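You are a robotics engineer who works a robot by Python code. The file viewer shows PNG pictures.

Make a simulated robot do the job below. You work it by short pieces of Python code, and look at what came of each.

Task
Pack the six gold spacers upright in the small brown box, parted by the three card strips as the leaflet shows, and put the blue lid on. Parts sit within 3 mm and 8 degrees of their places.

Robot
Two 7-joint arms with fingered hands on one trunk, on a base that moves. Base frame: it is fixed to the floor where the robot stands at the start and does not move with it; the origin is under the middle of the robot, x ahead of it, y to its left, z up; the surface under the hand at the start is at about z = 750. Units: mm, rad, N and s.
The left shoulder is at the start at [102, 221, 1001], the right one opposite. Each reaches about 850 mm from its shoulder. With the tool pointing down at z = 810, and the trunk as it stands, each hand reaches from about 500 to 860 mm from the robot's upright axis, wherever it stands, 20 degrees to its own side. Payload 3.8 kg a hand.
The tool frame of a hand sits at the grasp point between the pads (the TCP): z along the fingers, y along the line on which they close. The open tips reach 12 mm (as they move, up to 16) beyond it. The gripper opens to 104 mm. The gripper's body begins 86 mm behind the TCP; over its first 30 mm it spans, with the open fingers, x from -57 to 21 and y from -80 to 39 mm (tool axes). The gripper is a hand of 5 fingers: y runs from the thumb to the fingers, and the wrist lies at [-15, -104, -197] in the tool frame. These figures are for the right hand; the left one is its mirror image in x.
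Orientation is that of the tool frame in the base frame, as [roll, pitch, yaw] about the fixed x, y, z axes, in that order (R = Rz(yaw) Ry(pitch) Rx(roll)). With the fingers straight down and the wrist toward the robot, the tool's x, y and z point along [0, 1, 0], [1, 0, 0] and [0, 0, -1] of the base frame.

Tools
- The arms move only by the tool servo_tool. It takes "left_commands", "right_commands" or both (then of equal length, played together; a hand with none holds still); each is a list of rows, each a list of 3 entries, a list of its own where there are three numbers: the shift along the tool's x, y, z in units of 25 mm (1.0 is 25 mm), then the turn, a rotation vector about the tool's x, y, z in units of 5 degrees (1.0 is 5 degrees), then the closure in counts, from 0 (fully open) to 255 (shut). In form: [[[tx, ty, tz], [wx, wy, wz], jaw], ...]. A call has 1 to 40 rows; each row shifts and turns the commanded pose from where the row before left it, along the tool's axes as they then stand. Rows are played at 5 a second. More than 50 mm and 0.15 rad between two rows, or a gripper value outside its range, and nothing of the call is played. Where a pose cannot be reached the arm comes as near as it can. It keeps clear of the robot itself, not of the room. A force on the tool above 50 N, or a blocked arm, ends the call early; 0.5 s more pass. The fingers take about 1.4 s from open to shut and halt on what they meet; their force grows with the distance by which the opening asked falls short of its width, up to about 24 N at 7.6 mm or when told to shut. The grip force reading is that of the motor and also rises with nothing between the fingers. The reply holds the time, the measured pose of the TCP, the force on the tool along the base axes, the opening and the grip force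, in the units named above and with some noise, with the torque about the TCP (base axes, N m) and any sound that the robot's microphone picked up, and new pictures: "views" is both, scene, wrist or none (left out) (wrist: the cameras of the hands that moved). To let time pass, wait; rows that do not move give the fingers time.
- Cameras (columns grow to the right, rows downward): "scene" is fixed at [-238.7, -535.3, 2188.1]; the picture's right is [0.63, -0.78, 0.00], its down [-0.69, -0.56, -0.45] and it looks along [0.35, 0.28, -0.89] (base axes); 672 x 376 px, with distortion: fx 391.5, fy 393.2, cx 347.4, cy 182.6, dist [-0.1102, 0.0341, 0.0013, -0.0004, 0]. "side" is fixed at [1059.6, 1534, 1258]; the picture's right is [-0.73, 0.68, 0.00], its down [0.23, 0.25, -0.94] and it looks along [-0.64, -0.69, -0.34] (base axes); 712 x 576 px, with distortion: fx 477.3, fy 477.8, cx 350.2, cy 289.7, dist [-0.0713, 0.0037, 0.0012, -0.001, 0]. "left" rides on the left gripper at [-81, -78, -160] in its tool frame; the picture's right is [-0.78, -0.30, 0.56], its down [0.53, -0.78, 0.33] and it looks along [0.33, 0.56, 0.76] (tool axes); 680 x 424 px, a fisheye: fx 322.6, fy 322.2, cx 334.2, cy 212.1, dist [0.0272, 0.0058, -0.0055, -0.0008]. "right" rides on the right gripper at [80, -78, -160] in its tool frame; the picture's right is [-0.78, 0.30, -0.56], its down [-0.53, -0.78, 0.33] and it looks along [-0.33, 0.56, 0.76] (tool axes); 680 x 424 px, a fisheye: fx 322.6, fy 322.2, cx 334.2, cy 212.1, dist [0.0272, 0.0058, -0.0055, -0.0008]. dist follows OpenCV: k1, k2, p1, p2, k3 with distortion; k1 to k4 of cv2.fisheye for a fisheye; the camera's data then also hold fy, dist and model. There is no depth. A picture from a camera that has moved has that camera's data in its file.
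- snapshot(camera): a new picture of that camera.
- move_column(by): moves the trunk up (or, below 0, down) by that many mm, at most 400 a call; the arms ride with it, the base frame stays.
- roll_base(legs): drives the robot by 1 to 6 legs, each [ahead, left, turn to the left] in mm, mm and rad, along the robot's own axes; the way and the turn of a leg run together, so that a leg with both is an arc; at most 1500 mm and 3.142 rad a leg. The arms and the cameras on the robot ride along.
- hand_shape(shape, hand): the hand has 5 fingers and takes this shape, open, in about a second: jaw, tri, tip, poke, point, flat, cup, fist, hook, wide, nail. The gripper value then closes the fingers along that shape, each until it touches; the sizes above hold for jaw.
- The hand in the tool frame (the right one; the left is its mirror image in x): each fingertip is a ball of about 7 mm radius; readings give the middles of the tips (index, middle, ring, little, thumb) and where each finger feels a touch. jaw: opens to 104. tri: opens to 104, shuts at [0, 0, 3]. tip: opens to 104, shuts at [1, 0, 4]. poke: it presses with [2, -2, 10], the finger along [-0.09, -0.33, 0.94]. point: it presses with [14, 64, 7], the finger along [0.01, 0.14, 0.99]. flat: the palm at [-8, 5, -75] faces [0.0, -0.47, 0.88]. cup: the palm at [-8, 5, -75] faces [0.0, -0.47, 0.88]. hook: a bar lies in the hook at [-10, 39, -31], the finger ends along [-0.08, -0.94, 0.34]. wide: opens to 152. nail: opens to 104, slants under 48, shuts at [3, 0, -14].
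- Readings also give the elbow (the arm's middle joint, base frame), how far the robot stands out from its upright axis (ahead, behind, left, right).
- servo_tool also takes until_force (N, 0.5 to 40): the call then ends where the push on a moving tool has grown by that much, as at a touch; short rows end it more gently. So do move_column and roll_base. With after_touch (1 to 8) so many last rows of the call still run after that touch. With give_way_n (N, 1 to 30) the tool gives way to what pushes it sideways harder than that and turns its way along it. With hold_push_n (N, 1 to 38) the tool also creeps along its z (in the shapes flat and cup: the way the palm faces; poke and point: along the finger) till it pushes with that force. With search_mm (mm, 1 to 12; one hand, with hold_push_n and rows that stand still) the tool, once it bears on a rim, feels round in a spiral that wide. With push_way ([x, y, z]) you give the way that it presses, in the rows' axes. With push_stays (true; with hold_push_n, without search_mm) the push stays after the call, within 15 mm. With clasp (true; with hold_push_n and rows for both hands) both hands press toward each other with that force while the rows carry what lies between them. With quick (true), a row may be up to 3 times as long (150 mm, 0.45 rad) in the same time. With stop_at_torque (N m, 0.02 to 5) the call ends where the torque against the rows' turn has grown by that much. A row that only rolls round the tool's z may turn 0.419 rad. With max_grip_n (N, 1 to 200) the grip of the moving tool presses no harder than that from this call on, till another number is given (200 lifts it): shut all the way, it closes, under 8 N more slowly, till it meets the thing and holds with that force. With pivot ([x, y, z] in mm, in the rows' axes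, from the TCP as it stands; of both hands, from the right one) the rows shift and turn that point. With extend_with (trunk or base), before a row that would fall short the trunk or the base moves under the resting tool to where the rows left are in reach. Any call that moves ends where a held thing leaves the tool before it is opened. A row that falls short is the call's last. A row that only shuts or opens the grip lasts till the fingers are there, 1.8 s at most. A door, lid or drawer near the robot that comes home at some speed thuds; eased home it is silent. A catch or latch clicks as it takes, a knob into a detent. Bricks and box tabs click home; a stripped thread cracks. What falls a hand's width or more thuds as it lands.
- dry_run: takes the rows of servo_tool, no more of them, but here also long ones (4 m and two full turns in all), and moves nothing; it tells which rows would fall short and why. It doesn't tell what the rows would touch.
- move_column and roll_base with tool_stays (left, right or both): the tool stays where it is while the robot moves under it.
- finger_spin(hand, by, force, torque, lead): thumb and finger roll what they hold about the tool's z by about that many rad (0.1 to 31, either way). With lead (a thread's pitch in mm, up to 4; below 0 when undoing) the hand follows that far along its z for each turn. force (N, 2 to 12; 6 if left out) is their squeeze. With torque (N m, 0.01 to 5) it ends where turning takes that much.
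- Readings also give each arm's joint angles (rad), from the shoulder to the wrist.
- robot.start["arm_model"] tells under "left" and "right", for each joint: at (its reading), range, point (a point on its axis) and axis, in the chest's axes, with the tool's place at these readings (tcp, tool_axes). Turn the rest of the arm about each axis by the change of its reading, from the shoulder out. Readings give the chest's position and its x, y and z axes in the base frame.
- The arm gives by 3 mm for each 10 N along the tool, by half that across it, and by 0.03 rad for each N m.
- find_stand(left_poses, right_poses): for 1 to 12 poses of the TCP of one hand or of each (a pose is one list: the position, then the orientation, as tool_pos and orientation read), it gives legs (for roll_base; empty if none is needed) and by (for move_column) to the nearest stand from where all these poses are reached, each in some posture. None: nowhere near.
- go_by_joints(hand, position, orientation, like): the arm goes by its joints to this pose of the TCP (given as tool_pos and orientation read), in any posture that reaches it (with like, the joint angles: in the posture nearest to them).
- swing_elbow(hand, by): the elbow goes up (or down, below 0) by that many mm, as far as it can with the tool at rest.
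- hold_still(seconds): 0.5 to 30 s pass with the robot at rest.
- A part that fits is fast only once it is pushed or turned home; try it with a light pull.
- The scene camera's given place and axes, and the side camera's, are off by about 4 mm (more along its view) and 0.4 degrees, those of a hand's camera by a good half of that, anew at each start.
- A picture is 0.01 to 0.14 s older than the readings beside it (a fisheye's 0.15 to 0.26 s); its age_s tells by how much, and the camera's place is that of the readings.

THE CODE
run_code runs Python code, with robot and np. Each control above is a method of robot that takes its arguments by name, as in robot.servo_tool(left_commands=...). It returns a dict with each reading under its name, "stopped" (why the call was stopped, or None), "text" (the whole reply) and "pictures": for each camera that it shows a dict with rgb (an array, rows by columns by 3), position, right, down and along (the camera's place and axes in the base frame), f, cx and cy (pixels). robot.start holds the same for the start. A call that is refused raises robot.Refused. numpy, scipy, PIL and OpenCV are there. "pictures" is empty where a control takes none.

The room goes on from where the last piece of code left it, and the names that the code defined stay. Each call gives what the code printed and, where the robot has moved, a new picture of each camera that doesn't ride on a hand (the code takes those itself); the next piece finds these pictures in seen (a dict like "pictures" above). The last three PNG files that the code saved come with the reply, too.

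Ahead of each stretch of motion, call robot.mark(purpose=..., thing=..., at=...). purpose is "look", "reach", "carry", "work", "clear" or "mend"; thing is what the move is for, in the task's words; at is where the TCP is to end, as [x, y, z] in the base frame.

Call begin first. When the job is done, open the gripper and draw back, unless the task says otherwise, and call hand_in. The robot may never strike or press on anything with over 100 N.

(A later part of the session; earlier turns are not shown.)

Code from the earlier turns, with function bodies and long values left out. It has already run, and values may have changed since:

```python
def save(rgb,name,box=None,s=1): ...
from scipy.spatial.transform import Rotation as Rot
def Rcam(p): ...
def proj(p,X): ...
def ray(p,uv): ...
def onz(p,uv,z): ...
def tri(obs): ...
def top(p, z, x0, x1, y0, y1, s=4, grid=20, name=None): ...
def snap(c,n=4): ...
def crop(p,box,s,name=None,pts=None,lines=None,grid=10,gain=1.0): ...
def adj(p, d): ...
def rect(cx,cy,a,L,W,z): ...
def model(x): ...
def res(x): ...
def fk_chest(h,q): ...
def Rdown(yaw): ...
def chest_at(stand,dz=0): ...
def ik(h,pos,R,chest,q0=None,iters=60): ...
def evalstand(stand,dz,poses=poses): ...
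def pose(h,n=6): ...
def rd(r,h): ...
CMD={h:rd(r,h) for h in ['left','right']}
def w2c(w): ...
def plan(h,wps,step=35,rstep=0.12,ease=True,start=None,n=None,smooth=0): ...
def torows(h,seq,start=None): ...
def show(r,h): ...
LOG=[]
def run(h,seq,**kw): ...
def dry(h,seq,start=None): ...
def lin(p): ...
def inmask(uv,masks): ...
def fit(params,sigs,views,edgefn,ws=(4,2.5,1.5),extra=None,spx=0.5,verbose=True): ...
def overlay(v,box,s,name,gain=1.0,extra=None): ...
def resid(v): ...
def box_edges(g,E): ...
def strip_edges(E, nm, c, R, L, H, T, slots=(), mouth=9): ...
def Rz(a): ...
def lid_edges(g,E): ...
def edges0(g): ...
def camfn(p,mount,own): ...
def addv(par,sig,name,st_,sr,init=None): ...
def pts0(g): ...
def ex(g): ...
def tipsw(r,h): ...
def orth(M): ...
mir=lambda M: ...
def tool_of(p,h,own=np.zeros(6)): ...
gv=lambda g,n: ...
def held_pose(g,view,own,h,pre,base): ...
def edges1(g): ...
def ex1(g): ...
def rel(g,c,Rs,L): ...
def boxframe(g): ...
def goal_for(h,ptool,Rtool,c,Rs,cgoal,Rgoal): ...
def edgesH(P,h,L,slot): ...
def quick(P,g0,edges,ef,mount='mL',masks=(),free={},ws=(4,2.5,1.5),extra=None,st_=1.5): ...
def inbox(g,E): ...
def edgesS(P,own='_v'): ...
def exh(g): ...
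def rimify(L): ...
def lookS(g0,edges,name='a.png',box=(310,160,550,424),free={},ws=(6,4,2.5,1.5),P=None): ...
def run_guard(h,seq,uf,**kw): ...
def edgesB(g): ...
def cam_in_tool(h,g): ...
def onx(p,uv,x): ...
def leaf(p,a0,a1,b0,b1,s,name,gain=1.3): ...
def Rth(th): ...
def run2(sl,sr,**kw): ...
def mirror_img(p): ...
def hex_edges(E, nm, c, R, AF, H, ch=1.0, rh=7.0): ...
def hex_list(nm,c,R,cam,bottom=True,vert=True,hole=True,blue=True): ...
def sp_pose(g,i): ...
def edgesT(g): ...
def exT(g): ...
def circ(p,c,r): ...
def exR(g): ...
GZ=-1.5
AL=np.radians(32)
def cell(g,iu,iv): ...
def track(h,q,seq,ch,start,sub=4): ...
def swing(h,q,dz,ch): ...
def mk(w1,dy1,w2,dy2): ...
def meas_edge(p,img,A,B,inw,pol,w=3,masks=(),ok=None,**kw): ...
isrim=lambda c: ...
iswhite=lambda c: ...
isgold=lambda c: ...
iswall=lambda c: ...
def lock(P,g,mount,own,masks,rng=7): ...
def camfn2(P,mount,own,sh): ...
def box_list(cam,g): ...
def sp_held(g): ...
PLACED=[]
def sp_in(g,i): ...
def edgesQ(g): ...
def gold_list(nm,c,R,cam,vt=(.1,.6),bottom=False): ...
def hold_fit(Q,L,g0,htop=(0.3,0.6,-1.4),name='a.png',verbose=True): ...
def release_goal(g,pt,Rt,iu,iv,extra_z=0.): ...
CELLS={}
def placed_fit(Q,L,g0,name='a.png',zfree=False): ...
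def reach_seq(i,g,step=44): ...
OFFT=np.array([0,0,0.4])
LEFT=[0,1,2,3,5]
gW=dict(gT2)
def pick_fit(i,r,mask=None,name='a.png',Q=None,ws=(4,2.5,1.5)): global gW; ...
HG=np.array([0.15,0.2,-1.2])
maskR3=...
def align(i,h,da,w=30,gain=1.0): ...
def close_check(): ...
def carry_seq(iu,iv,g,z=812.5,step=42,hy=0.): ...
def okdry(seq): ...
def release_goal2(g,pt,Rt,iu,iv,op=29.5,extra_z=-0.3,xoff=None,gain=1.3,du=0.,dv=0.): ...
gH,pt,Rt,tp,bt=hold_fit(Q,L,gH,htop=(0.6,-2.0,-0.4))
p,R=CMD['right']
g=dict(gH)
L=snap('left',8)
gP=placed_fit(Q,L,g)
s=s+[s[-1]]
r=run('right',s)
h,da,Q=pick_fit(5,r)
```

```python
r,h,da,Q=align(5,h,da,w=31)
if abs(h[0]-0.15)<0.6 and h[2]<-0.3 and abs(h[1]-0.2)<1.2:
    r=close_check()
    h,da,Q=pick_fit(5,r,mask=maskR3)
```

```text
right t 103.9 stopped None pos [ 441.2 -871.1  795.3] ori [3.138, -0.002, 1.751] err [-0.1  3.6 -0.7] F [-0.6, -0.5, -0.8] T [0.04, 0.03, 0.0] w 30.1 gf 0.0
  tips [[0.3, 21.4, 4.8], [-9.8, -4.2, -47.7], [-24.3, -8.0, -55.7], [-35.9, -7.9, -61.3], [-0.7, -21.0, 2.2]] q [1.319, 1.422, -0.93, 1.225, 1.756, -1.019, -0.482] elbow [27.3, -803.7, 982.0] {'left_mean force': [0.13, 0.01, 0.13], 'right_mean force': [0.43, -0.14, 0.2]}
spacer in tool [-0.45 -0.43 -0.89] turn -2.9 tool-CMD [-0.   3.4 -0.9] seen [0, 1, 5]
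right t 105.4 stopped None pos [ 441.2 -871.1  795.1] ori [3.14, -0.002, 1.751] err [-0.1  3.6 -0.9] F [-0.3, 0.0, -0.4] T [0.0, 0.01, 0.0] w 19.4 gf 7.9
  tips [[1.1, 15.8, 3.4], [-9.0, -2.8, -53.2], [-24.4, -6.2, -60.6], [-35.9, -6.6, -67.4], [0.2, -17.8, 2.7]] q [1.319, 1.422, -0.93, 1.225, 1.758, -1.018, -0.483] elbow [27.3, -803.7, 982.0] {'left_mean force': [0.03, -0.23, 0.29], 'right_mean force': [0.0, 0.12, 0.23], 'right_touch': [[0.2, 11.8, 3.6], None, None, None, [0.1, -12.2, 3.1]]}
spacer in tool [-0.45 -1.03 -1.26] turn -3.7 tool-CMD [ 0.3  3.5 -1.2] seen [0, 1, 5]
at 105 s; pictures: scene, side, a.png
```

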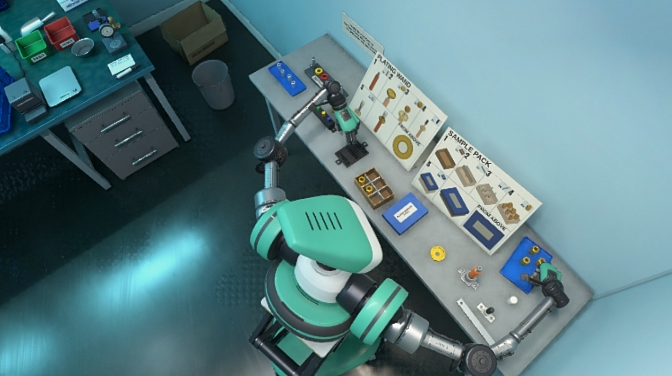

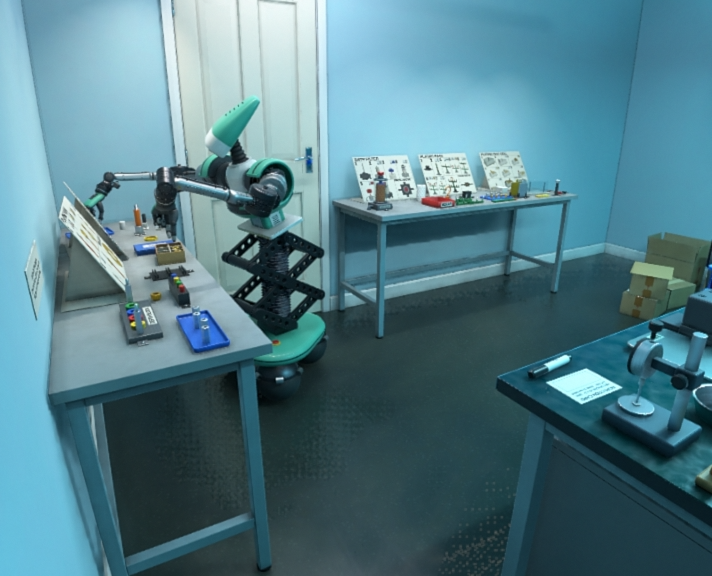

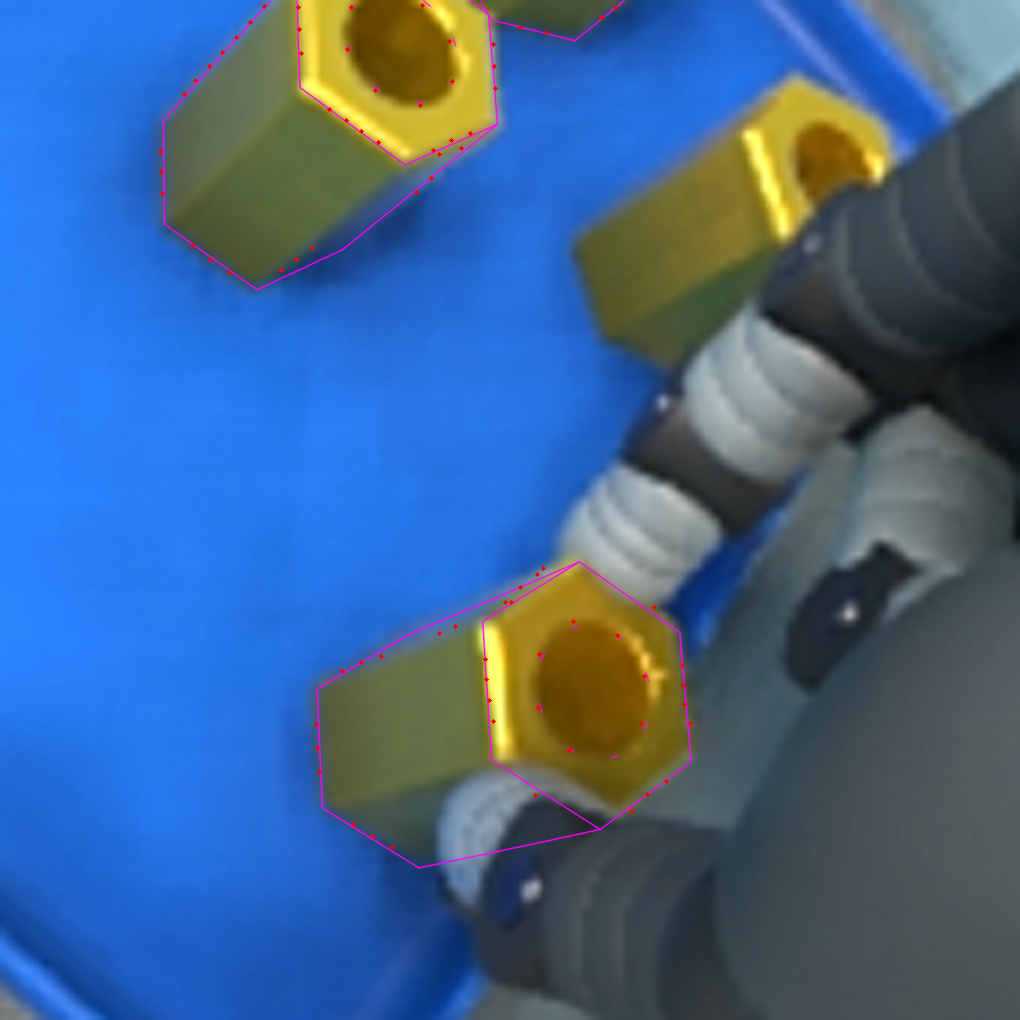

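```python
s=carry_seq(-1,-1,gP,z=811.5,hy=-1.0)
assert okdry(s)
robot.mark(purpose='carry',thing='gold spacer 3',at=s[-1][0].tolist())
r=run('right',s); LEFT.remove(5)
Q=snap('right',8); L=snap('left',8)
gH,pt,Rt,tp,bt=hold_fit(Q,L,gP,htop=(0.0,-1.0,-1.1))
```

```text
right t 111.1 stopped None pos [ 342.5 -220.8  810.8] ori [3.14, -0.004, 1.796] err [ 1.1 -0.5 -0.7] F [0.0, 0.8, -1.1] T [-0.03, -0.01, 0.0] w 19.4 gf 8.1
  tips [[1.3, 15.3, 4.2], [-8.0, -1.8, -58.8], [-25.0, -4.8, -66.8], [-36.8, -4.4, -69.8], [0.2, -17.8, 2.7]] q [1.592, 0.3, -1.306, 2.023, 0.731, -1.703, 1.293] elbow [242.0, -578.4, 926.9] {'right_touch': [[0.1, 11.6, 4.3], None, None, None, [0.0, -12.0, 2.8]]}
bx 377.6(0.9)  by -183.9(0.9)  ba -0.338(0.002)  Lu 0.5(0.2)  La 0.015(0.005)  Cv -24.2(0.2)  Dv 22.6(0.2)  Ca 0.001(0.007)  Da -0.006(0.005)  qu -18.6(0.3)  qv -44.5(0.3)  qz 14.1(0.4)  qru 0.025(0.007)  qrv 0.027(0.006)  qa 0.602(0.028)  ku1 -24.8(0.2)  kv1 51.4(0.2)  ka1 0.522(0.029)  ku2 -22.4(0.1)  kv2 1.7(0.2)  ka2 0.513(0.028)
top [-18.56 -44.45  14.09] bottom [-19.62 -43.49 -24.96] turn 34.5 in tool [-0.79 -0.73 -0.9 ] tool in box [-18.36 -43.4   13.19] tool-CMD [4.5 1.5 0.3]
at 111 s; pictures: scene, side, a.png
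```

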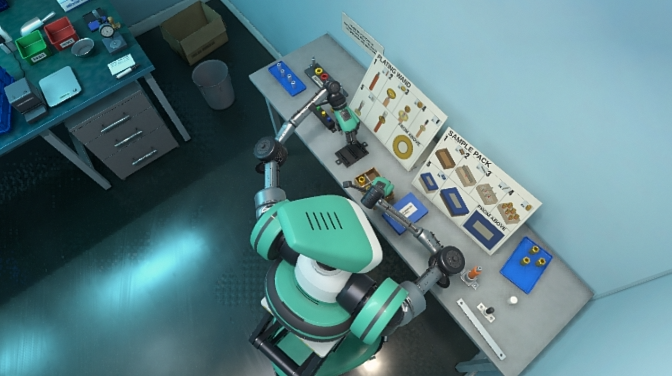

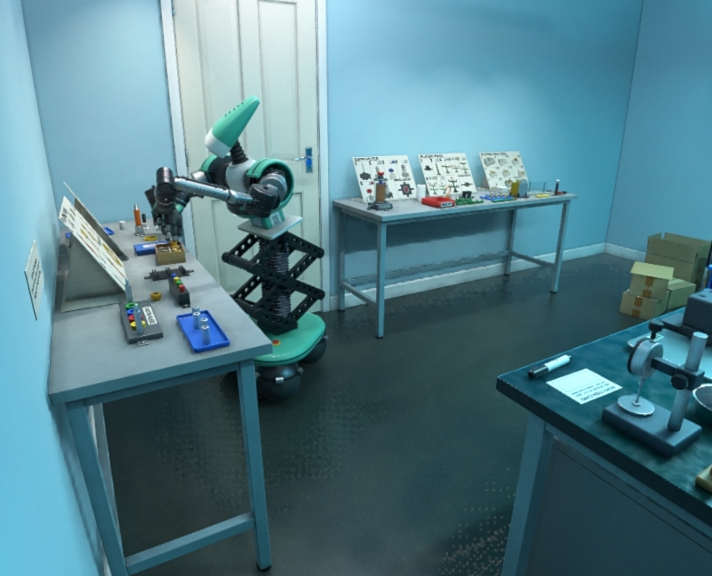

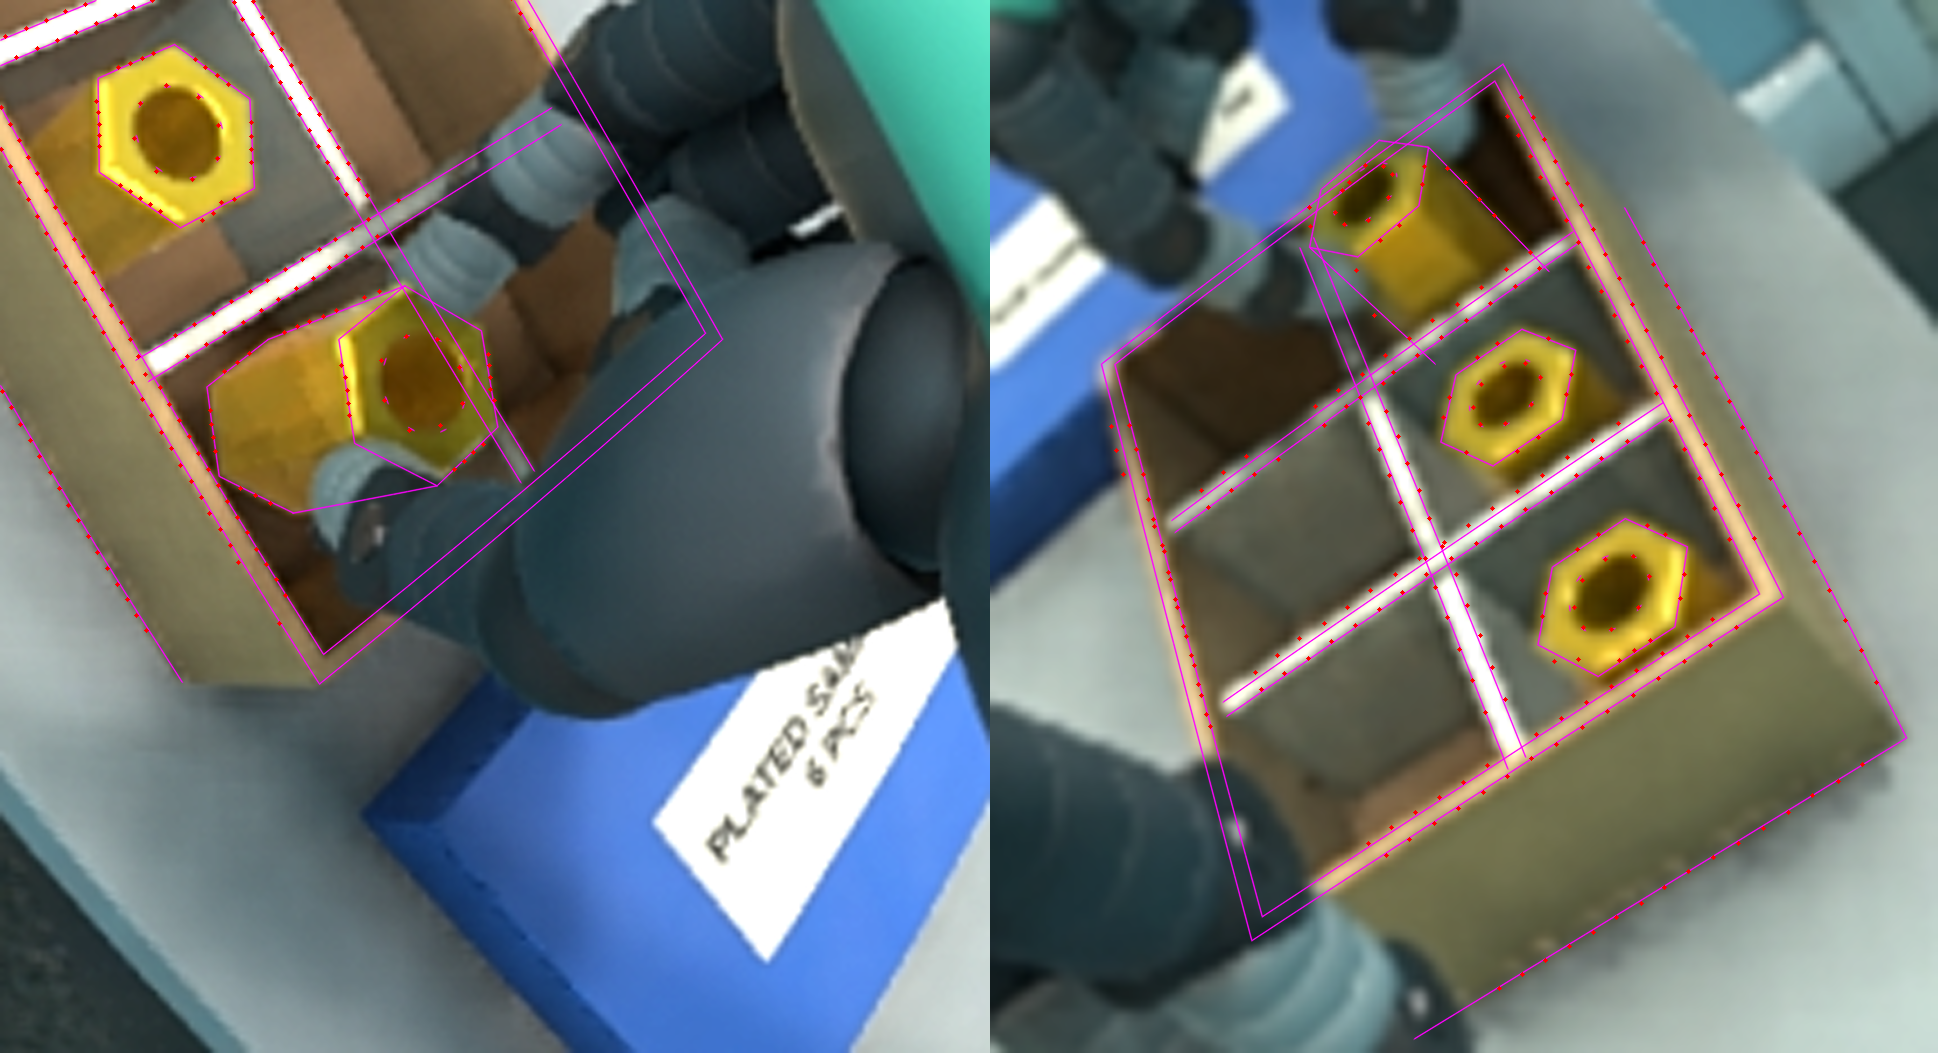

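```python
def land_shift(ht,xp=0.2,gx=1.4,gy=0.8):
    return -gx*(ht[0]-xp), gy*(0.2-ht[1])
def release_goal3(g,pt,Rt,iu,iv,op=27.5,extra_z=-0.5,ht=None,xp=0.2):
    o,Rb=boxframe(g); c,Rs=sp_held(g)
    Rgoal=Rb@Rz(AL)
    ht=Rt.T@(c-pt) if ht is None else np.array(ht)
    sx,sy=land_shift(ht,xp)
    cg=o+Rb@np.array([23.5*iu,47*iv-0.2,10.])-(Rt[:,0]*sx+Rt[:,1]*sy)*[1,1,0]
    dR=Rgoal@Rs.T; pn=cg+dR@(pt-c); Rn=dR@Rt
    need=-99
    for tip,rad in [((0,op/2+7.3,3.8),8.2),((-.3,-op/2-8,2.8),8.2)]:
        b=Rb.T@(pn+Rn@np.array(tip)-o)
        for gap,ze in [(45.7-abs(b[0]),0.),(abs(b[0])-1.5,-4.6),(69-abs(b[1]),0.)]:
            if gap<rad: need=max(need,ze+np.sqrt(rad**2-max(gap,0)**2)-b[2])
    cg=cg+[0,0,need+extra_z]
    pg,Rg=goal_for('right',pt,Rt,c,Rs,cg,Rgoal)
    print('goal: top',(Rb.T@(cg-o)).round(1),'fall',round(cg[2]-o[2]-g['pH']+41.1,1),'shift',(Rb.T@(pg-CMD['right'][0])).round(1),'rot',Rot.from_matrix(CMD['right'][1].T@Rg).as_rotvec().round(3))
    return pg,Rg
def expect(g,pt,Rt,tp,bt,iu,iv,xp=0.2):
    o,Rb=boxframe(g); c,Rs=sp_held(g); sx,sy=land_shift(Rt.T@(c-pt),xp)
    e=(0.4*tp+0.6*bt+Rb.T@(Rt[:,0]*sx+Rt[:,1]*sy))[:2]-[23.6*iu,47*iv]
    print('expected landing off',e.round(1)); return e
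pg,Rg=release_goal3(gH,pt,Rt,-1,-1,ht=(-0.6,-0.9,-1))
p,R=CMD['right']
robot.mark(purpose='carry',thing='gold spacer 3',at=pg.tolist())
r=run('right',[(pg,Rg,255)]*3)
Q=snap('right',8); L=snap('left',8)
gH,pt,Rt,tp,bt=hold_fit(Q,L,gH,htop=(-0.5,-0.9,-1.0)); e=expect(gH,pt,Rt,tp,bt,-1,-1)
```

```text
goal: top [-23.6 -48.6  10.8] fall 12.8 shift [-5.  -4.2 -3.3] rot [-0.009 -0.035  0.044]
right t 111.9 stopped None pos [ 335.5 -222.9  808.9] ori [3.133, 0.032, 1.75] err [ 0.2 -0.3  0.7] F [-0.6, -0.3, -0.7] T [0.03, 0.0, -0.01] w 19.4 gf 7.8
  tips [[1.3, 15.3, 4.2], [-8.0, -1.8, -58.8], [-25.0, -4.8, -66.8], [-36.8, -4.4, -69.8], [0.2, -17.8, 2.7]] q [1.6, 0.274, -1.328, 2.025, 0.707, -1.766, 1.34] elbow [242.5, -571.0, 925.4] {'left_mean force': [0.03, 0.04, -0.18], 'right_mean force': [-0.03, 0.17, -0.89], 'right_touch': [[-0.5, 11.7, 4.8], None, None, None, [0.9, -12.2, 2.7]]}
bx 377.2(0.9)  by -183.9(0.9)  ba -0.337(0.002)  Lu 0.6(0.2)  La 0.016(0.005)  Cv -24.1(0.2)  Dv 22.6(0.2)  Ca 0.003(0.006)  Da -0.005(0.005)  qu -23.3(0.3)  qv -48.4(0.3)  qz 10.9(0.4)  qru -0.001(0.007)  qrv -0.009(0.010)  qa 0.563(0.028)  ku1 -24.7(0.2)  kv1 51.4(0.2)  ka1 0.524(0.028)  ku2 -22.3(0.1)  kv2 1.7(0.2)  ka2 0.522(0.028)
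top [-23.26 -48.4   10.94] bottom [-22.91 -48.44 -28.14] turn 32.2 in tool [-0.8  -0.71 -0.82] tool in box [-23.02 -47.37  10.1 ] tool-CMD [4.5 1.6 0.6]
expected landing off [0.5 0.2]
at 112 s; pictures: scene, side, a.png
```

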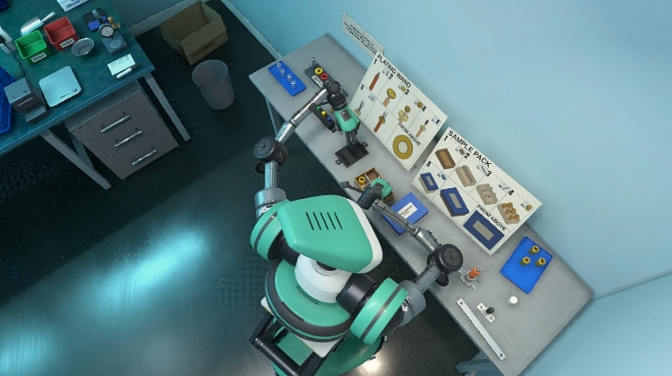

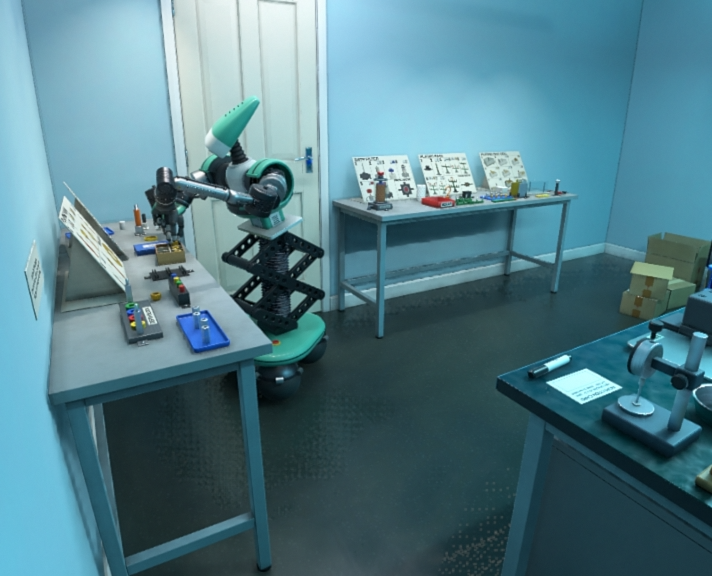

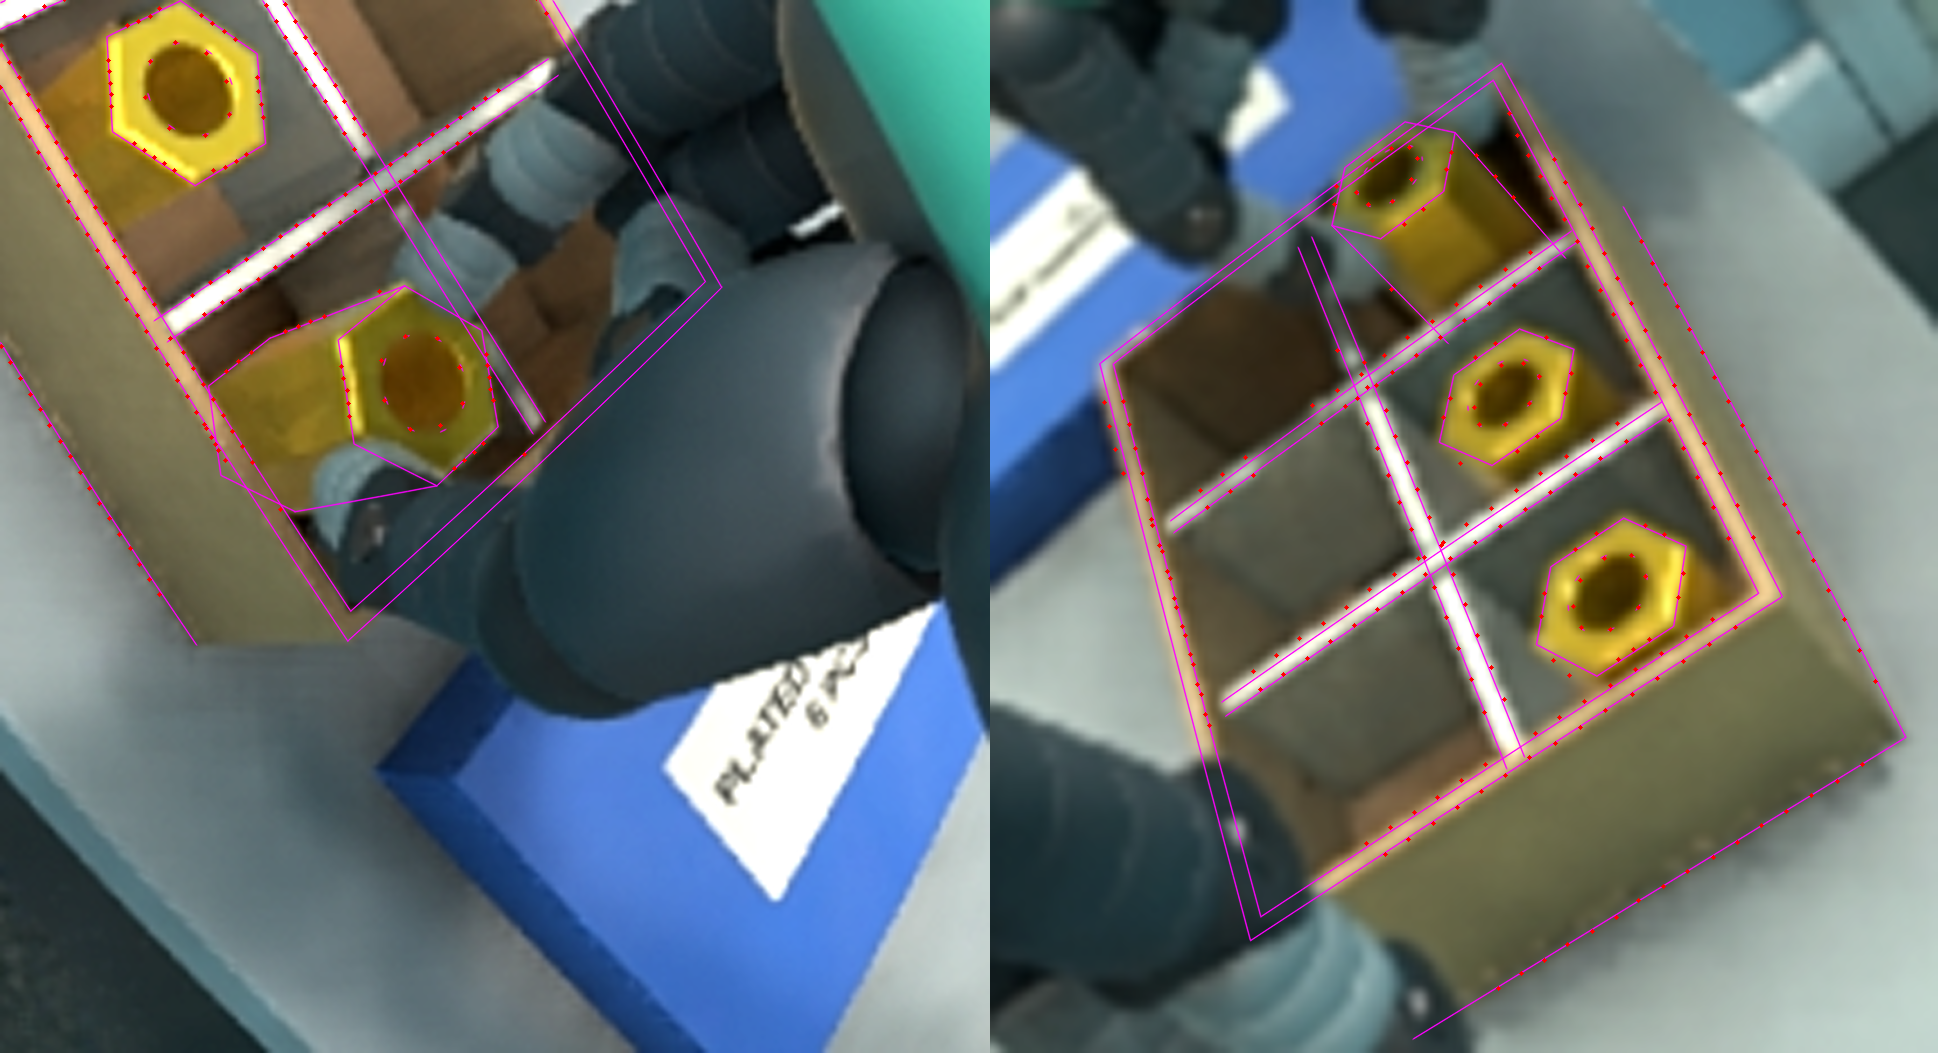

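```python
def release(n,iu,iv,op=27.5):
    global gP,Q,L
    p,R=CMD['right']
    robot.mark(purpose='clear',thing='gold spacer %d'%n,at=(p+[0,0,30]).tolist())
    r=run('right',[(p,R,w2c(op)),(p,R,w2c(op)),(p+[0,0,5],R,w2c(op)),(p+[0,0,15],R,w2c(31)),(p+[0,0,30],R,w2c(36))])
    print([l for l in r['text'].split('\n') if 'sound' in l.lower()])
    PLACED.append(n); CELLS[n]=(iu,iv)
    g=dict(gH); g.update({'ku%d'%n:23.6*iu,'kv%d'%n:47.*iv,'ka%d'%n:np.radians(30)})
    Q=snap('right',8); L=snap('left',8)
    gP=placed_fit(Q,L,g)
release(3,-1,-1)
```

```text
right t 114.2 stopped None pos [ 334.1 -222.2  838.5] ori [3.133, 0.032, 1.75] err [-1.2  0.4  0.3] F [0.8, 0.2, 0.6] T [-0.01, 0.02, -0.01] w 33.1 gf 0.0
  tips [[0.3, 24.9, 3.8], [-8.4, -4.0, -47.0], [-24.7, -7.2, -54.8], [-37.2, -8.1, -62.3], [-0.7, -25.1, 2.8]] q [1.635, 0.251, -1.272, 2.023, 0.756, -1.819, 1.323] elbow [245.0, -562.3, 936.3] {}
[]
bx 376.5(0.9)  by -184.2(0.9)  ba -0.337(0.002)  Lu 0.6(0.2)  La 0.017(0.004)  Cv -24.0(0.1)  Dv 22.7(0.1)  Ca 0.003(0.005)  Da -0.006(0.005)  ku1 -24.8(0.2)  kv1 51.6(0.1)  ka1 0.542(0.037)  ku2 -22.4(0.1)  kv2 1.7(0.1)  ka2 0.515(0.037)  ku3 -24.6(0.2)  kv3 -45.1(0.2)  ka3 0.520(0.039)
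1 (-1, 1) off -1.2 4.6 turn 1.1
2 (-1, 0) off 1.2 1.7 turn -0.5
3 (-1, -1) off -1.0 1.9 turn -0.2
at 114 s; pictures: scene, side, a.png
```

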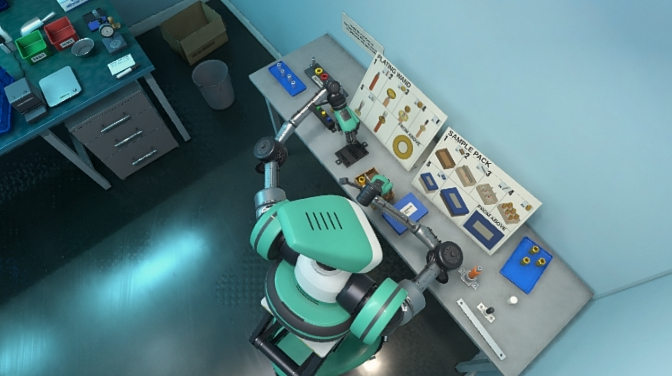

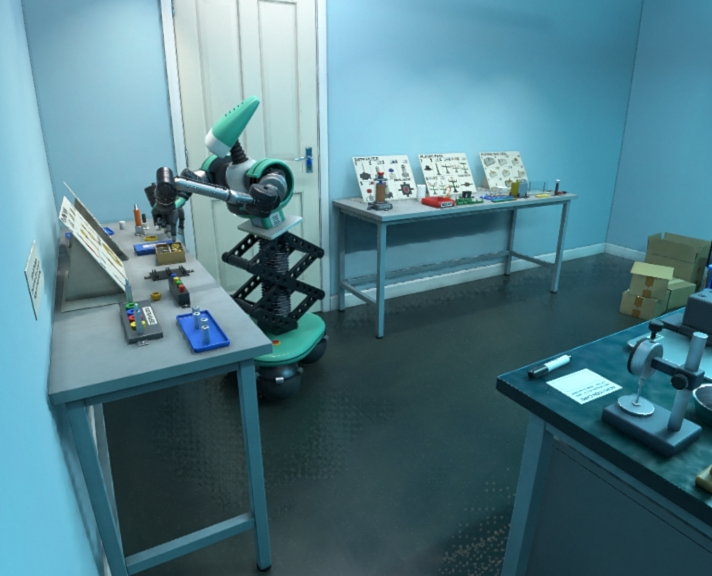

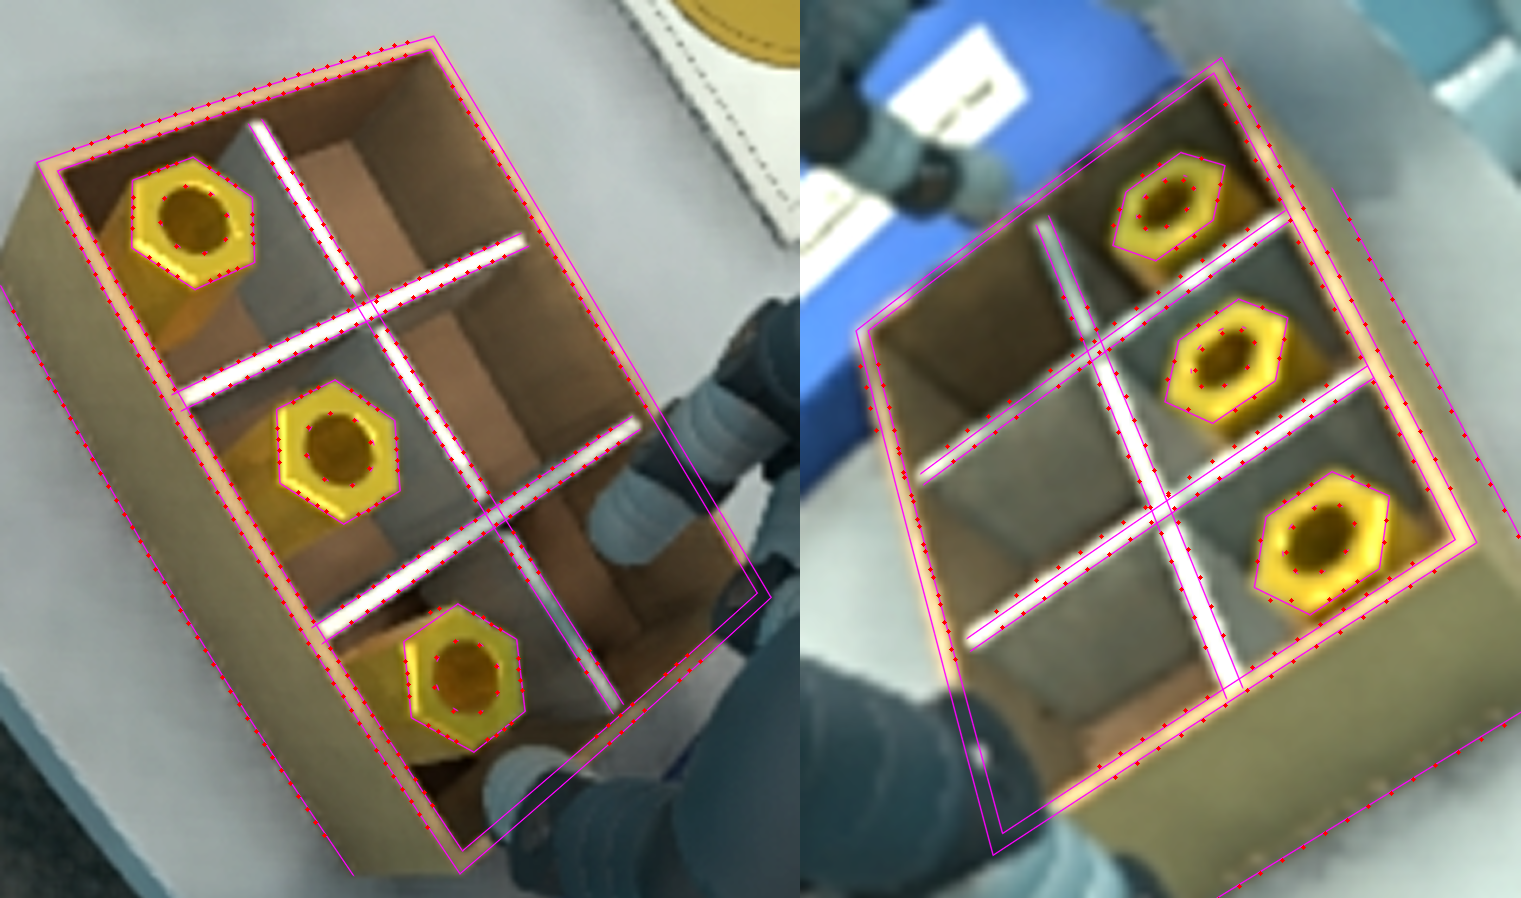

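```python
HG=np.array([0.75,0.2,-1.2]); OFFT=np.array([0,-2.2,0.8])
s=reach_seq(1,gW); s=s+[s[-1]]
assert okdry(s)
robot.mark(purpose='reach',thing='gold spacer 4',at=s[-1][0].tolist())
r=run('right',s)
h,da,Q=pick_fit(1,r)
```

```text
right t 119.0 stopped None pos [ 481.7 -817.6  794.9] ori [3.14, 0.003, 1.712] err [-2.7  0.9 -0.4] F [-0.4, 0.0, 0.1] T [-0.01, 0.02, -0.01] w 35.0 gf 0.1
  tips [[0.3, 24.9, 3.8], [-8.4, -4.0, -47.0], [-24.7, -7.2, -54.8], [-37.2, -8.1, -62.3], [0.1, -25.7, 2.7]] q [1.321, 1.3, -0.878, 1.288, 1.543, -1.028, -0.251] elbow [55.8, -795.4, 968.8] {'left_mean force': [0.02, -0.16, 0.01], 'right_mean force': [0.19, 0.1, 0.16]}
spacer in tool [ 0.96  1.4  -1.17] turn -1.0 tool-CMD [-1.2  0.9 -0.5] seen [1]
at 119 s; pictures: scene, side, a.png
```

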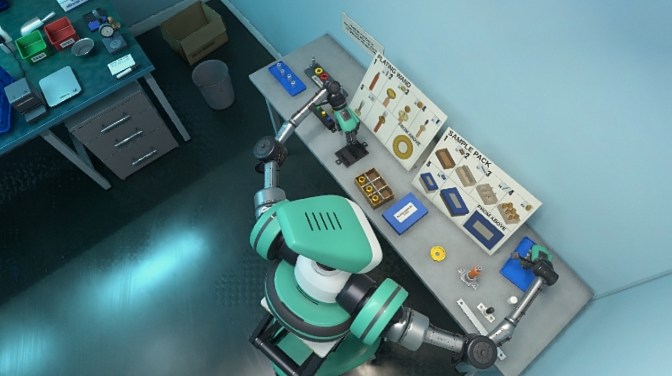

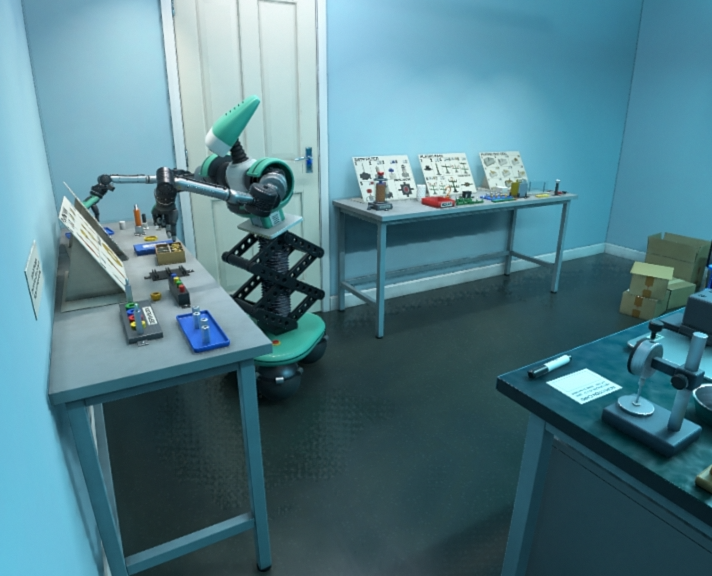

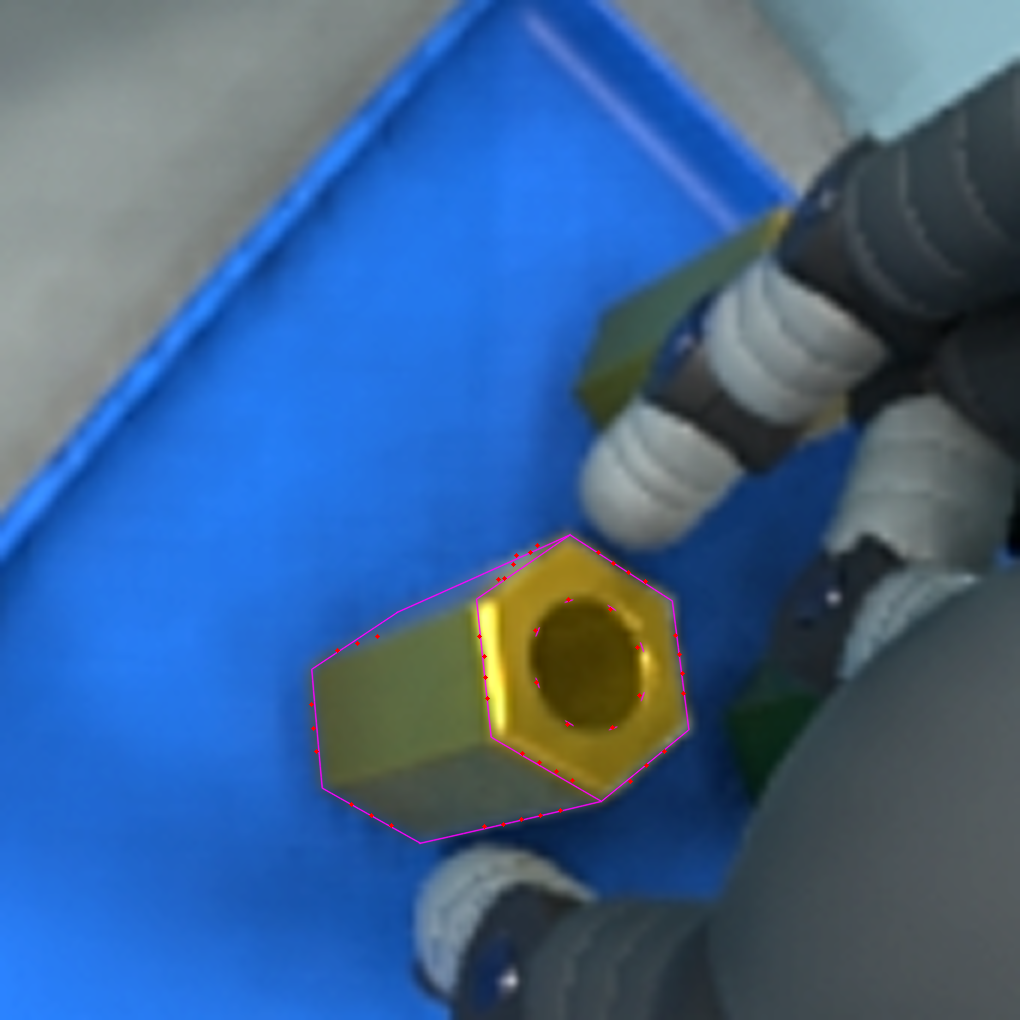

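```python
p,R=CMD['right']; r=run('right',[(p,R,255)]*3,max_grip_n=8)
if r['right_grip_force']<6.5: r=run('right',[(p,R,255)]*2)
h,da,Q=pick_fit(1,r,mask=maskR3)
```

```text
right t 120.7 stopped None pos [ 481.7 -817.6  794.7] ori [3.14, 0.003, 1.712] err [-2.7  0.9 -0.6] F [0.3, -0.6, 0.6] T [-0.03, 0.02, 0.01] w 19.9 gf 7.8
  tips [[-0.4, 17.1, 3.4], [-7.9, -4.1, -51.9], [-24.7, -7.1, -60.1], [-35.9, -7.0, -66.2], [-0.3, -18.1, 3.1]] q [1.321, 1.3, -0.878, 1.288, 1.543, -1.028, -0.251] elbow [55.7, -795.4, 969.4] {'left_mean force': [0.1, 0.04, -0.01], 'right_mean force': [0.13, 0.04, -0.1], 'right_touch': [[-0.5, 11.7, 4.0], None, None, None, [0.2, -11.8, 2.7]]}
spacer in tool [ 0.21 -0.86 -1.56] turn 1.8 tool-CMD [ 1.   1.7 -0.9] seen [1]
at 121 s; pictures: scene, side, a.png
```

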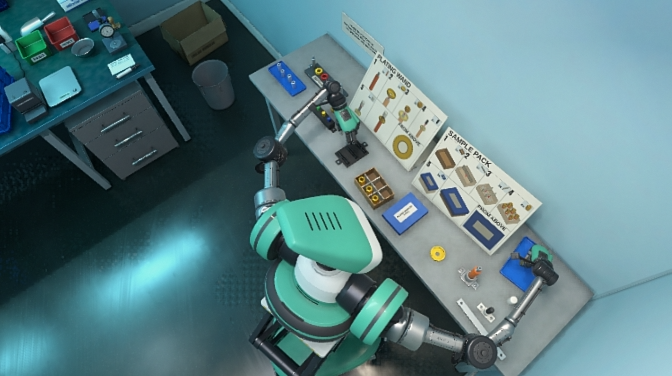

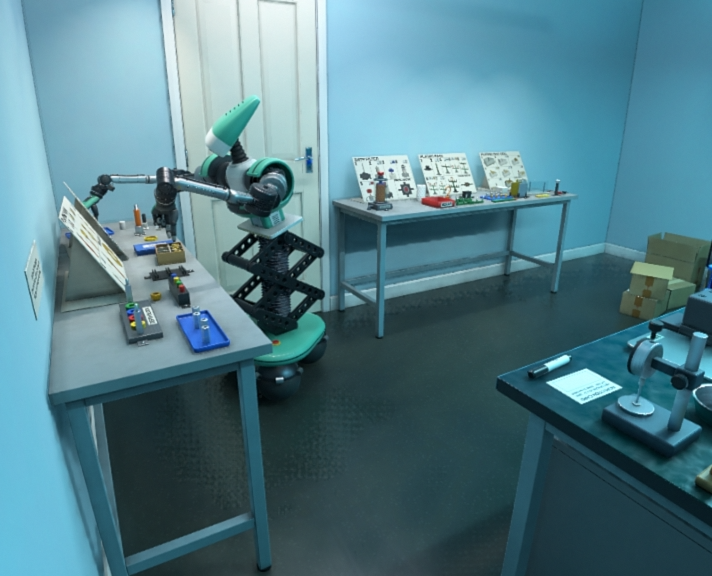

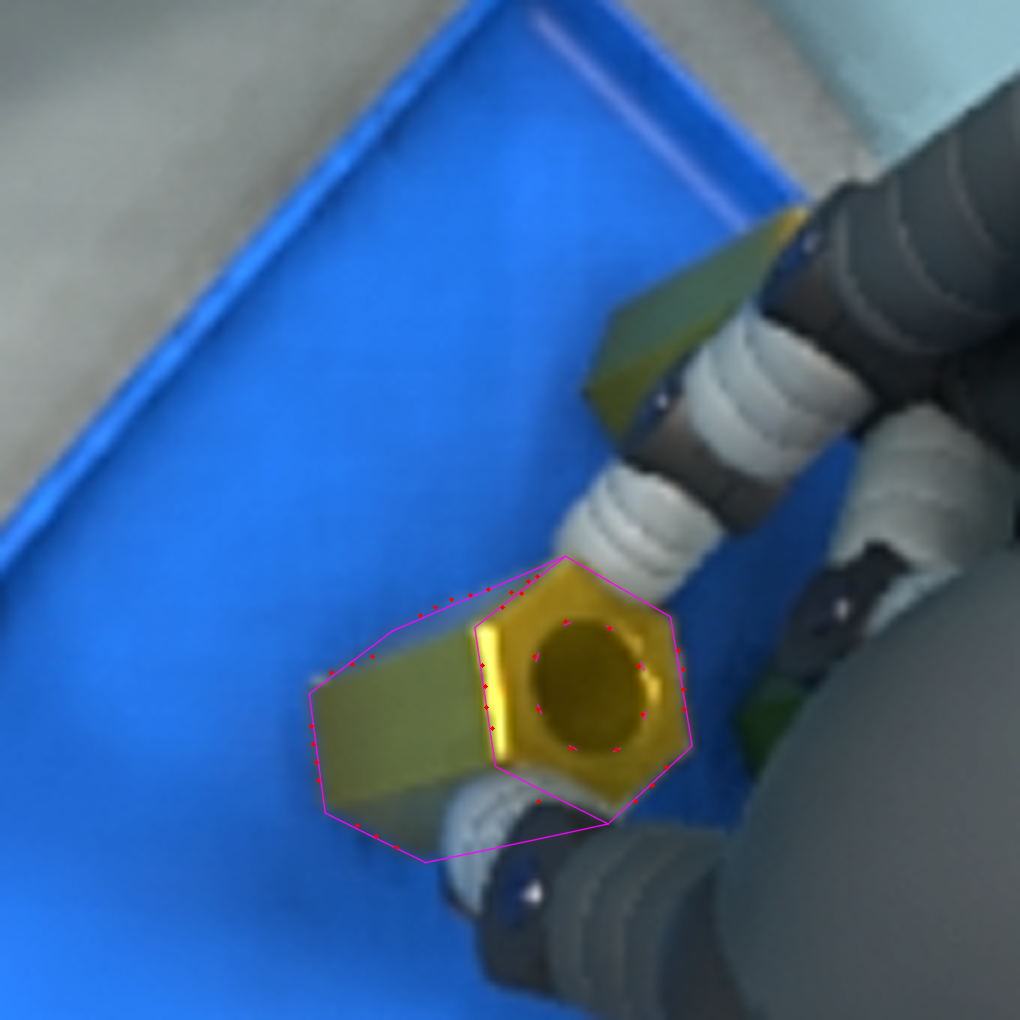

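```python
def carry2(iu,iv,g,z=811.5,off=(-3.5,-2.0),hy=-0.8):
    g2=dict(g); g2['bx']+=off[0]; g2['by']+=off[1]
    return carry_seq(iu,iv,g2,z=z,hy=hy)
s=carry2(1,1,gP)
assert okdry(s)
robot.mark(purpose='carry',thing='gold spacer 4',at=s[-1][0].tolist())
r=run('right',s); LEFT.remove(1)
Q=snap('right',8); L=snap('left',8)
gH,pt,Rt,tp,bt=hold_fit(Q,L,gP,htop=(0.2,-0.7,-1.3))
```

```text
right t 126.4 stopped None pos [ 412.7 -147.3  810.1] ori [3.138, -0.004, 1.794] err [ 1.2  2.5 -1.4] F [-0.2, 0.4, -0.6] T [-0.03, 0.0, 0.01] w 19.4 gf 7.8
  tips [[-0.3, 15.8, 4.2], [-8.1, -3.1, -58.3], [-24.6, -5.3, -66.4], [-37.5, -5.3, -70.3], [-0.2, -17.1, 3.5]] q [1.648, 0.035, -1.314, 1.559, 0.705, -1.562, 1.164] elbow [249.2, -499.8, 940.5] {'right_touch': [[-0.7, 12.3, 4.1], None, None, None, [-0.4, -12.1, 3.1]]}
bx 376.4(0.9)  by -184.3(0.9)  ba -0.334(0.002)  Lu 0.5(0.1)  La 0.015(0.003)  Cv -24.4(0.2)  Dv 22.3(0.2)  Ca 0.001(0.006)  Da -0.006(0.007)  qu 24.3(0.2)  qv 49.2(0.2)  qz 15.0(0.4)  qru 0.023(0.006)  qrv 0.010(0.006)  qa 0.611(0.027)  ku1 -24.7(0.1)  kv1 51.3(0.1)  ka1 0.552(0.027)  ku2 -22.4(0.1)  kv2 1.7(0.1)  ka2 0.518(0.026)  ku3 -24.7(0.4)  kv3 -45.1(0.4)  ka3 0.519(0.048)
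top [24.35 49.17 14.98] bottom [ 23.96  50.07 -24.09] turn 35.0 in tool [-0.04 -0.48 -0.9 ] tool in box [24.73 49.46 14.08] tool-CMD [4.5 4.1 1.2]
at 126 s; pictures: scene, side, a.png
```

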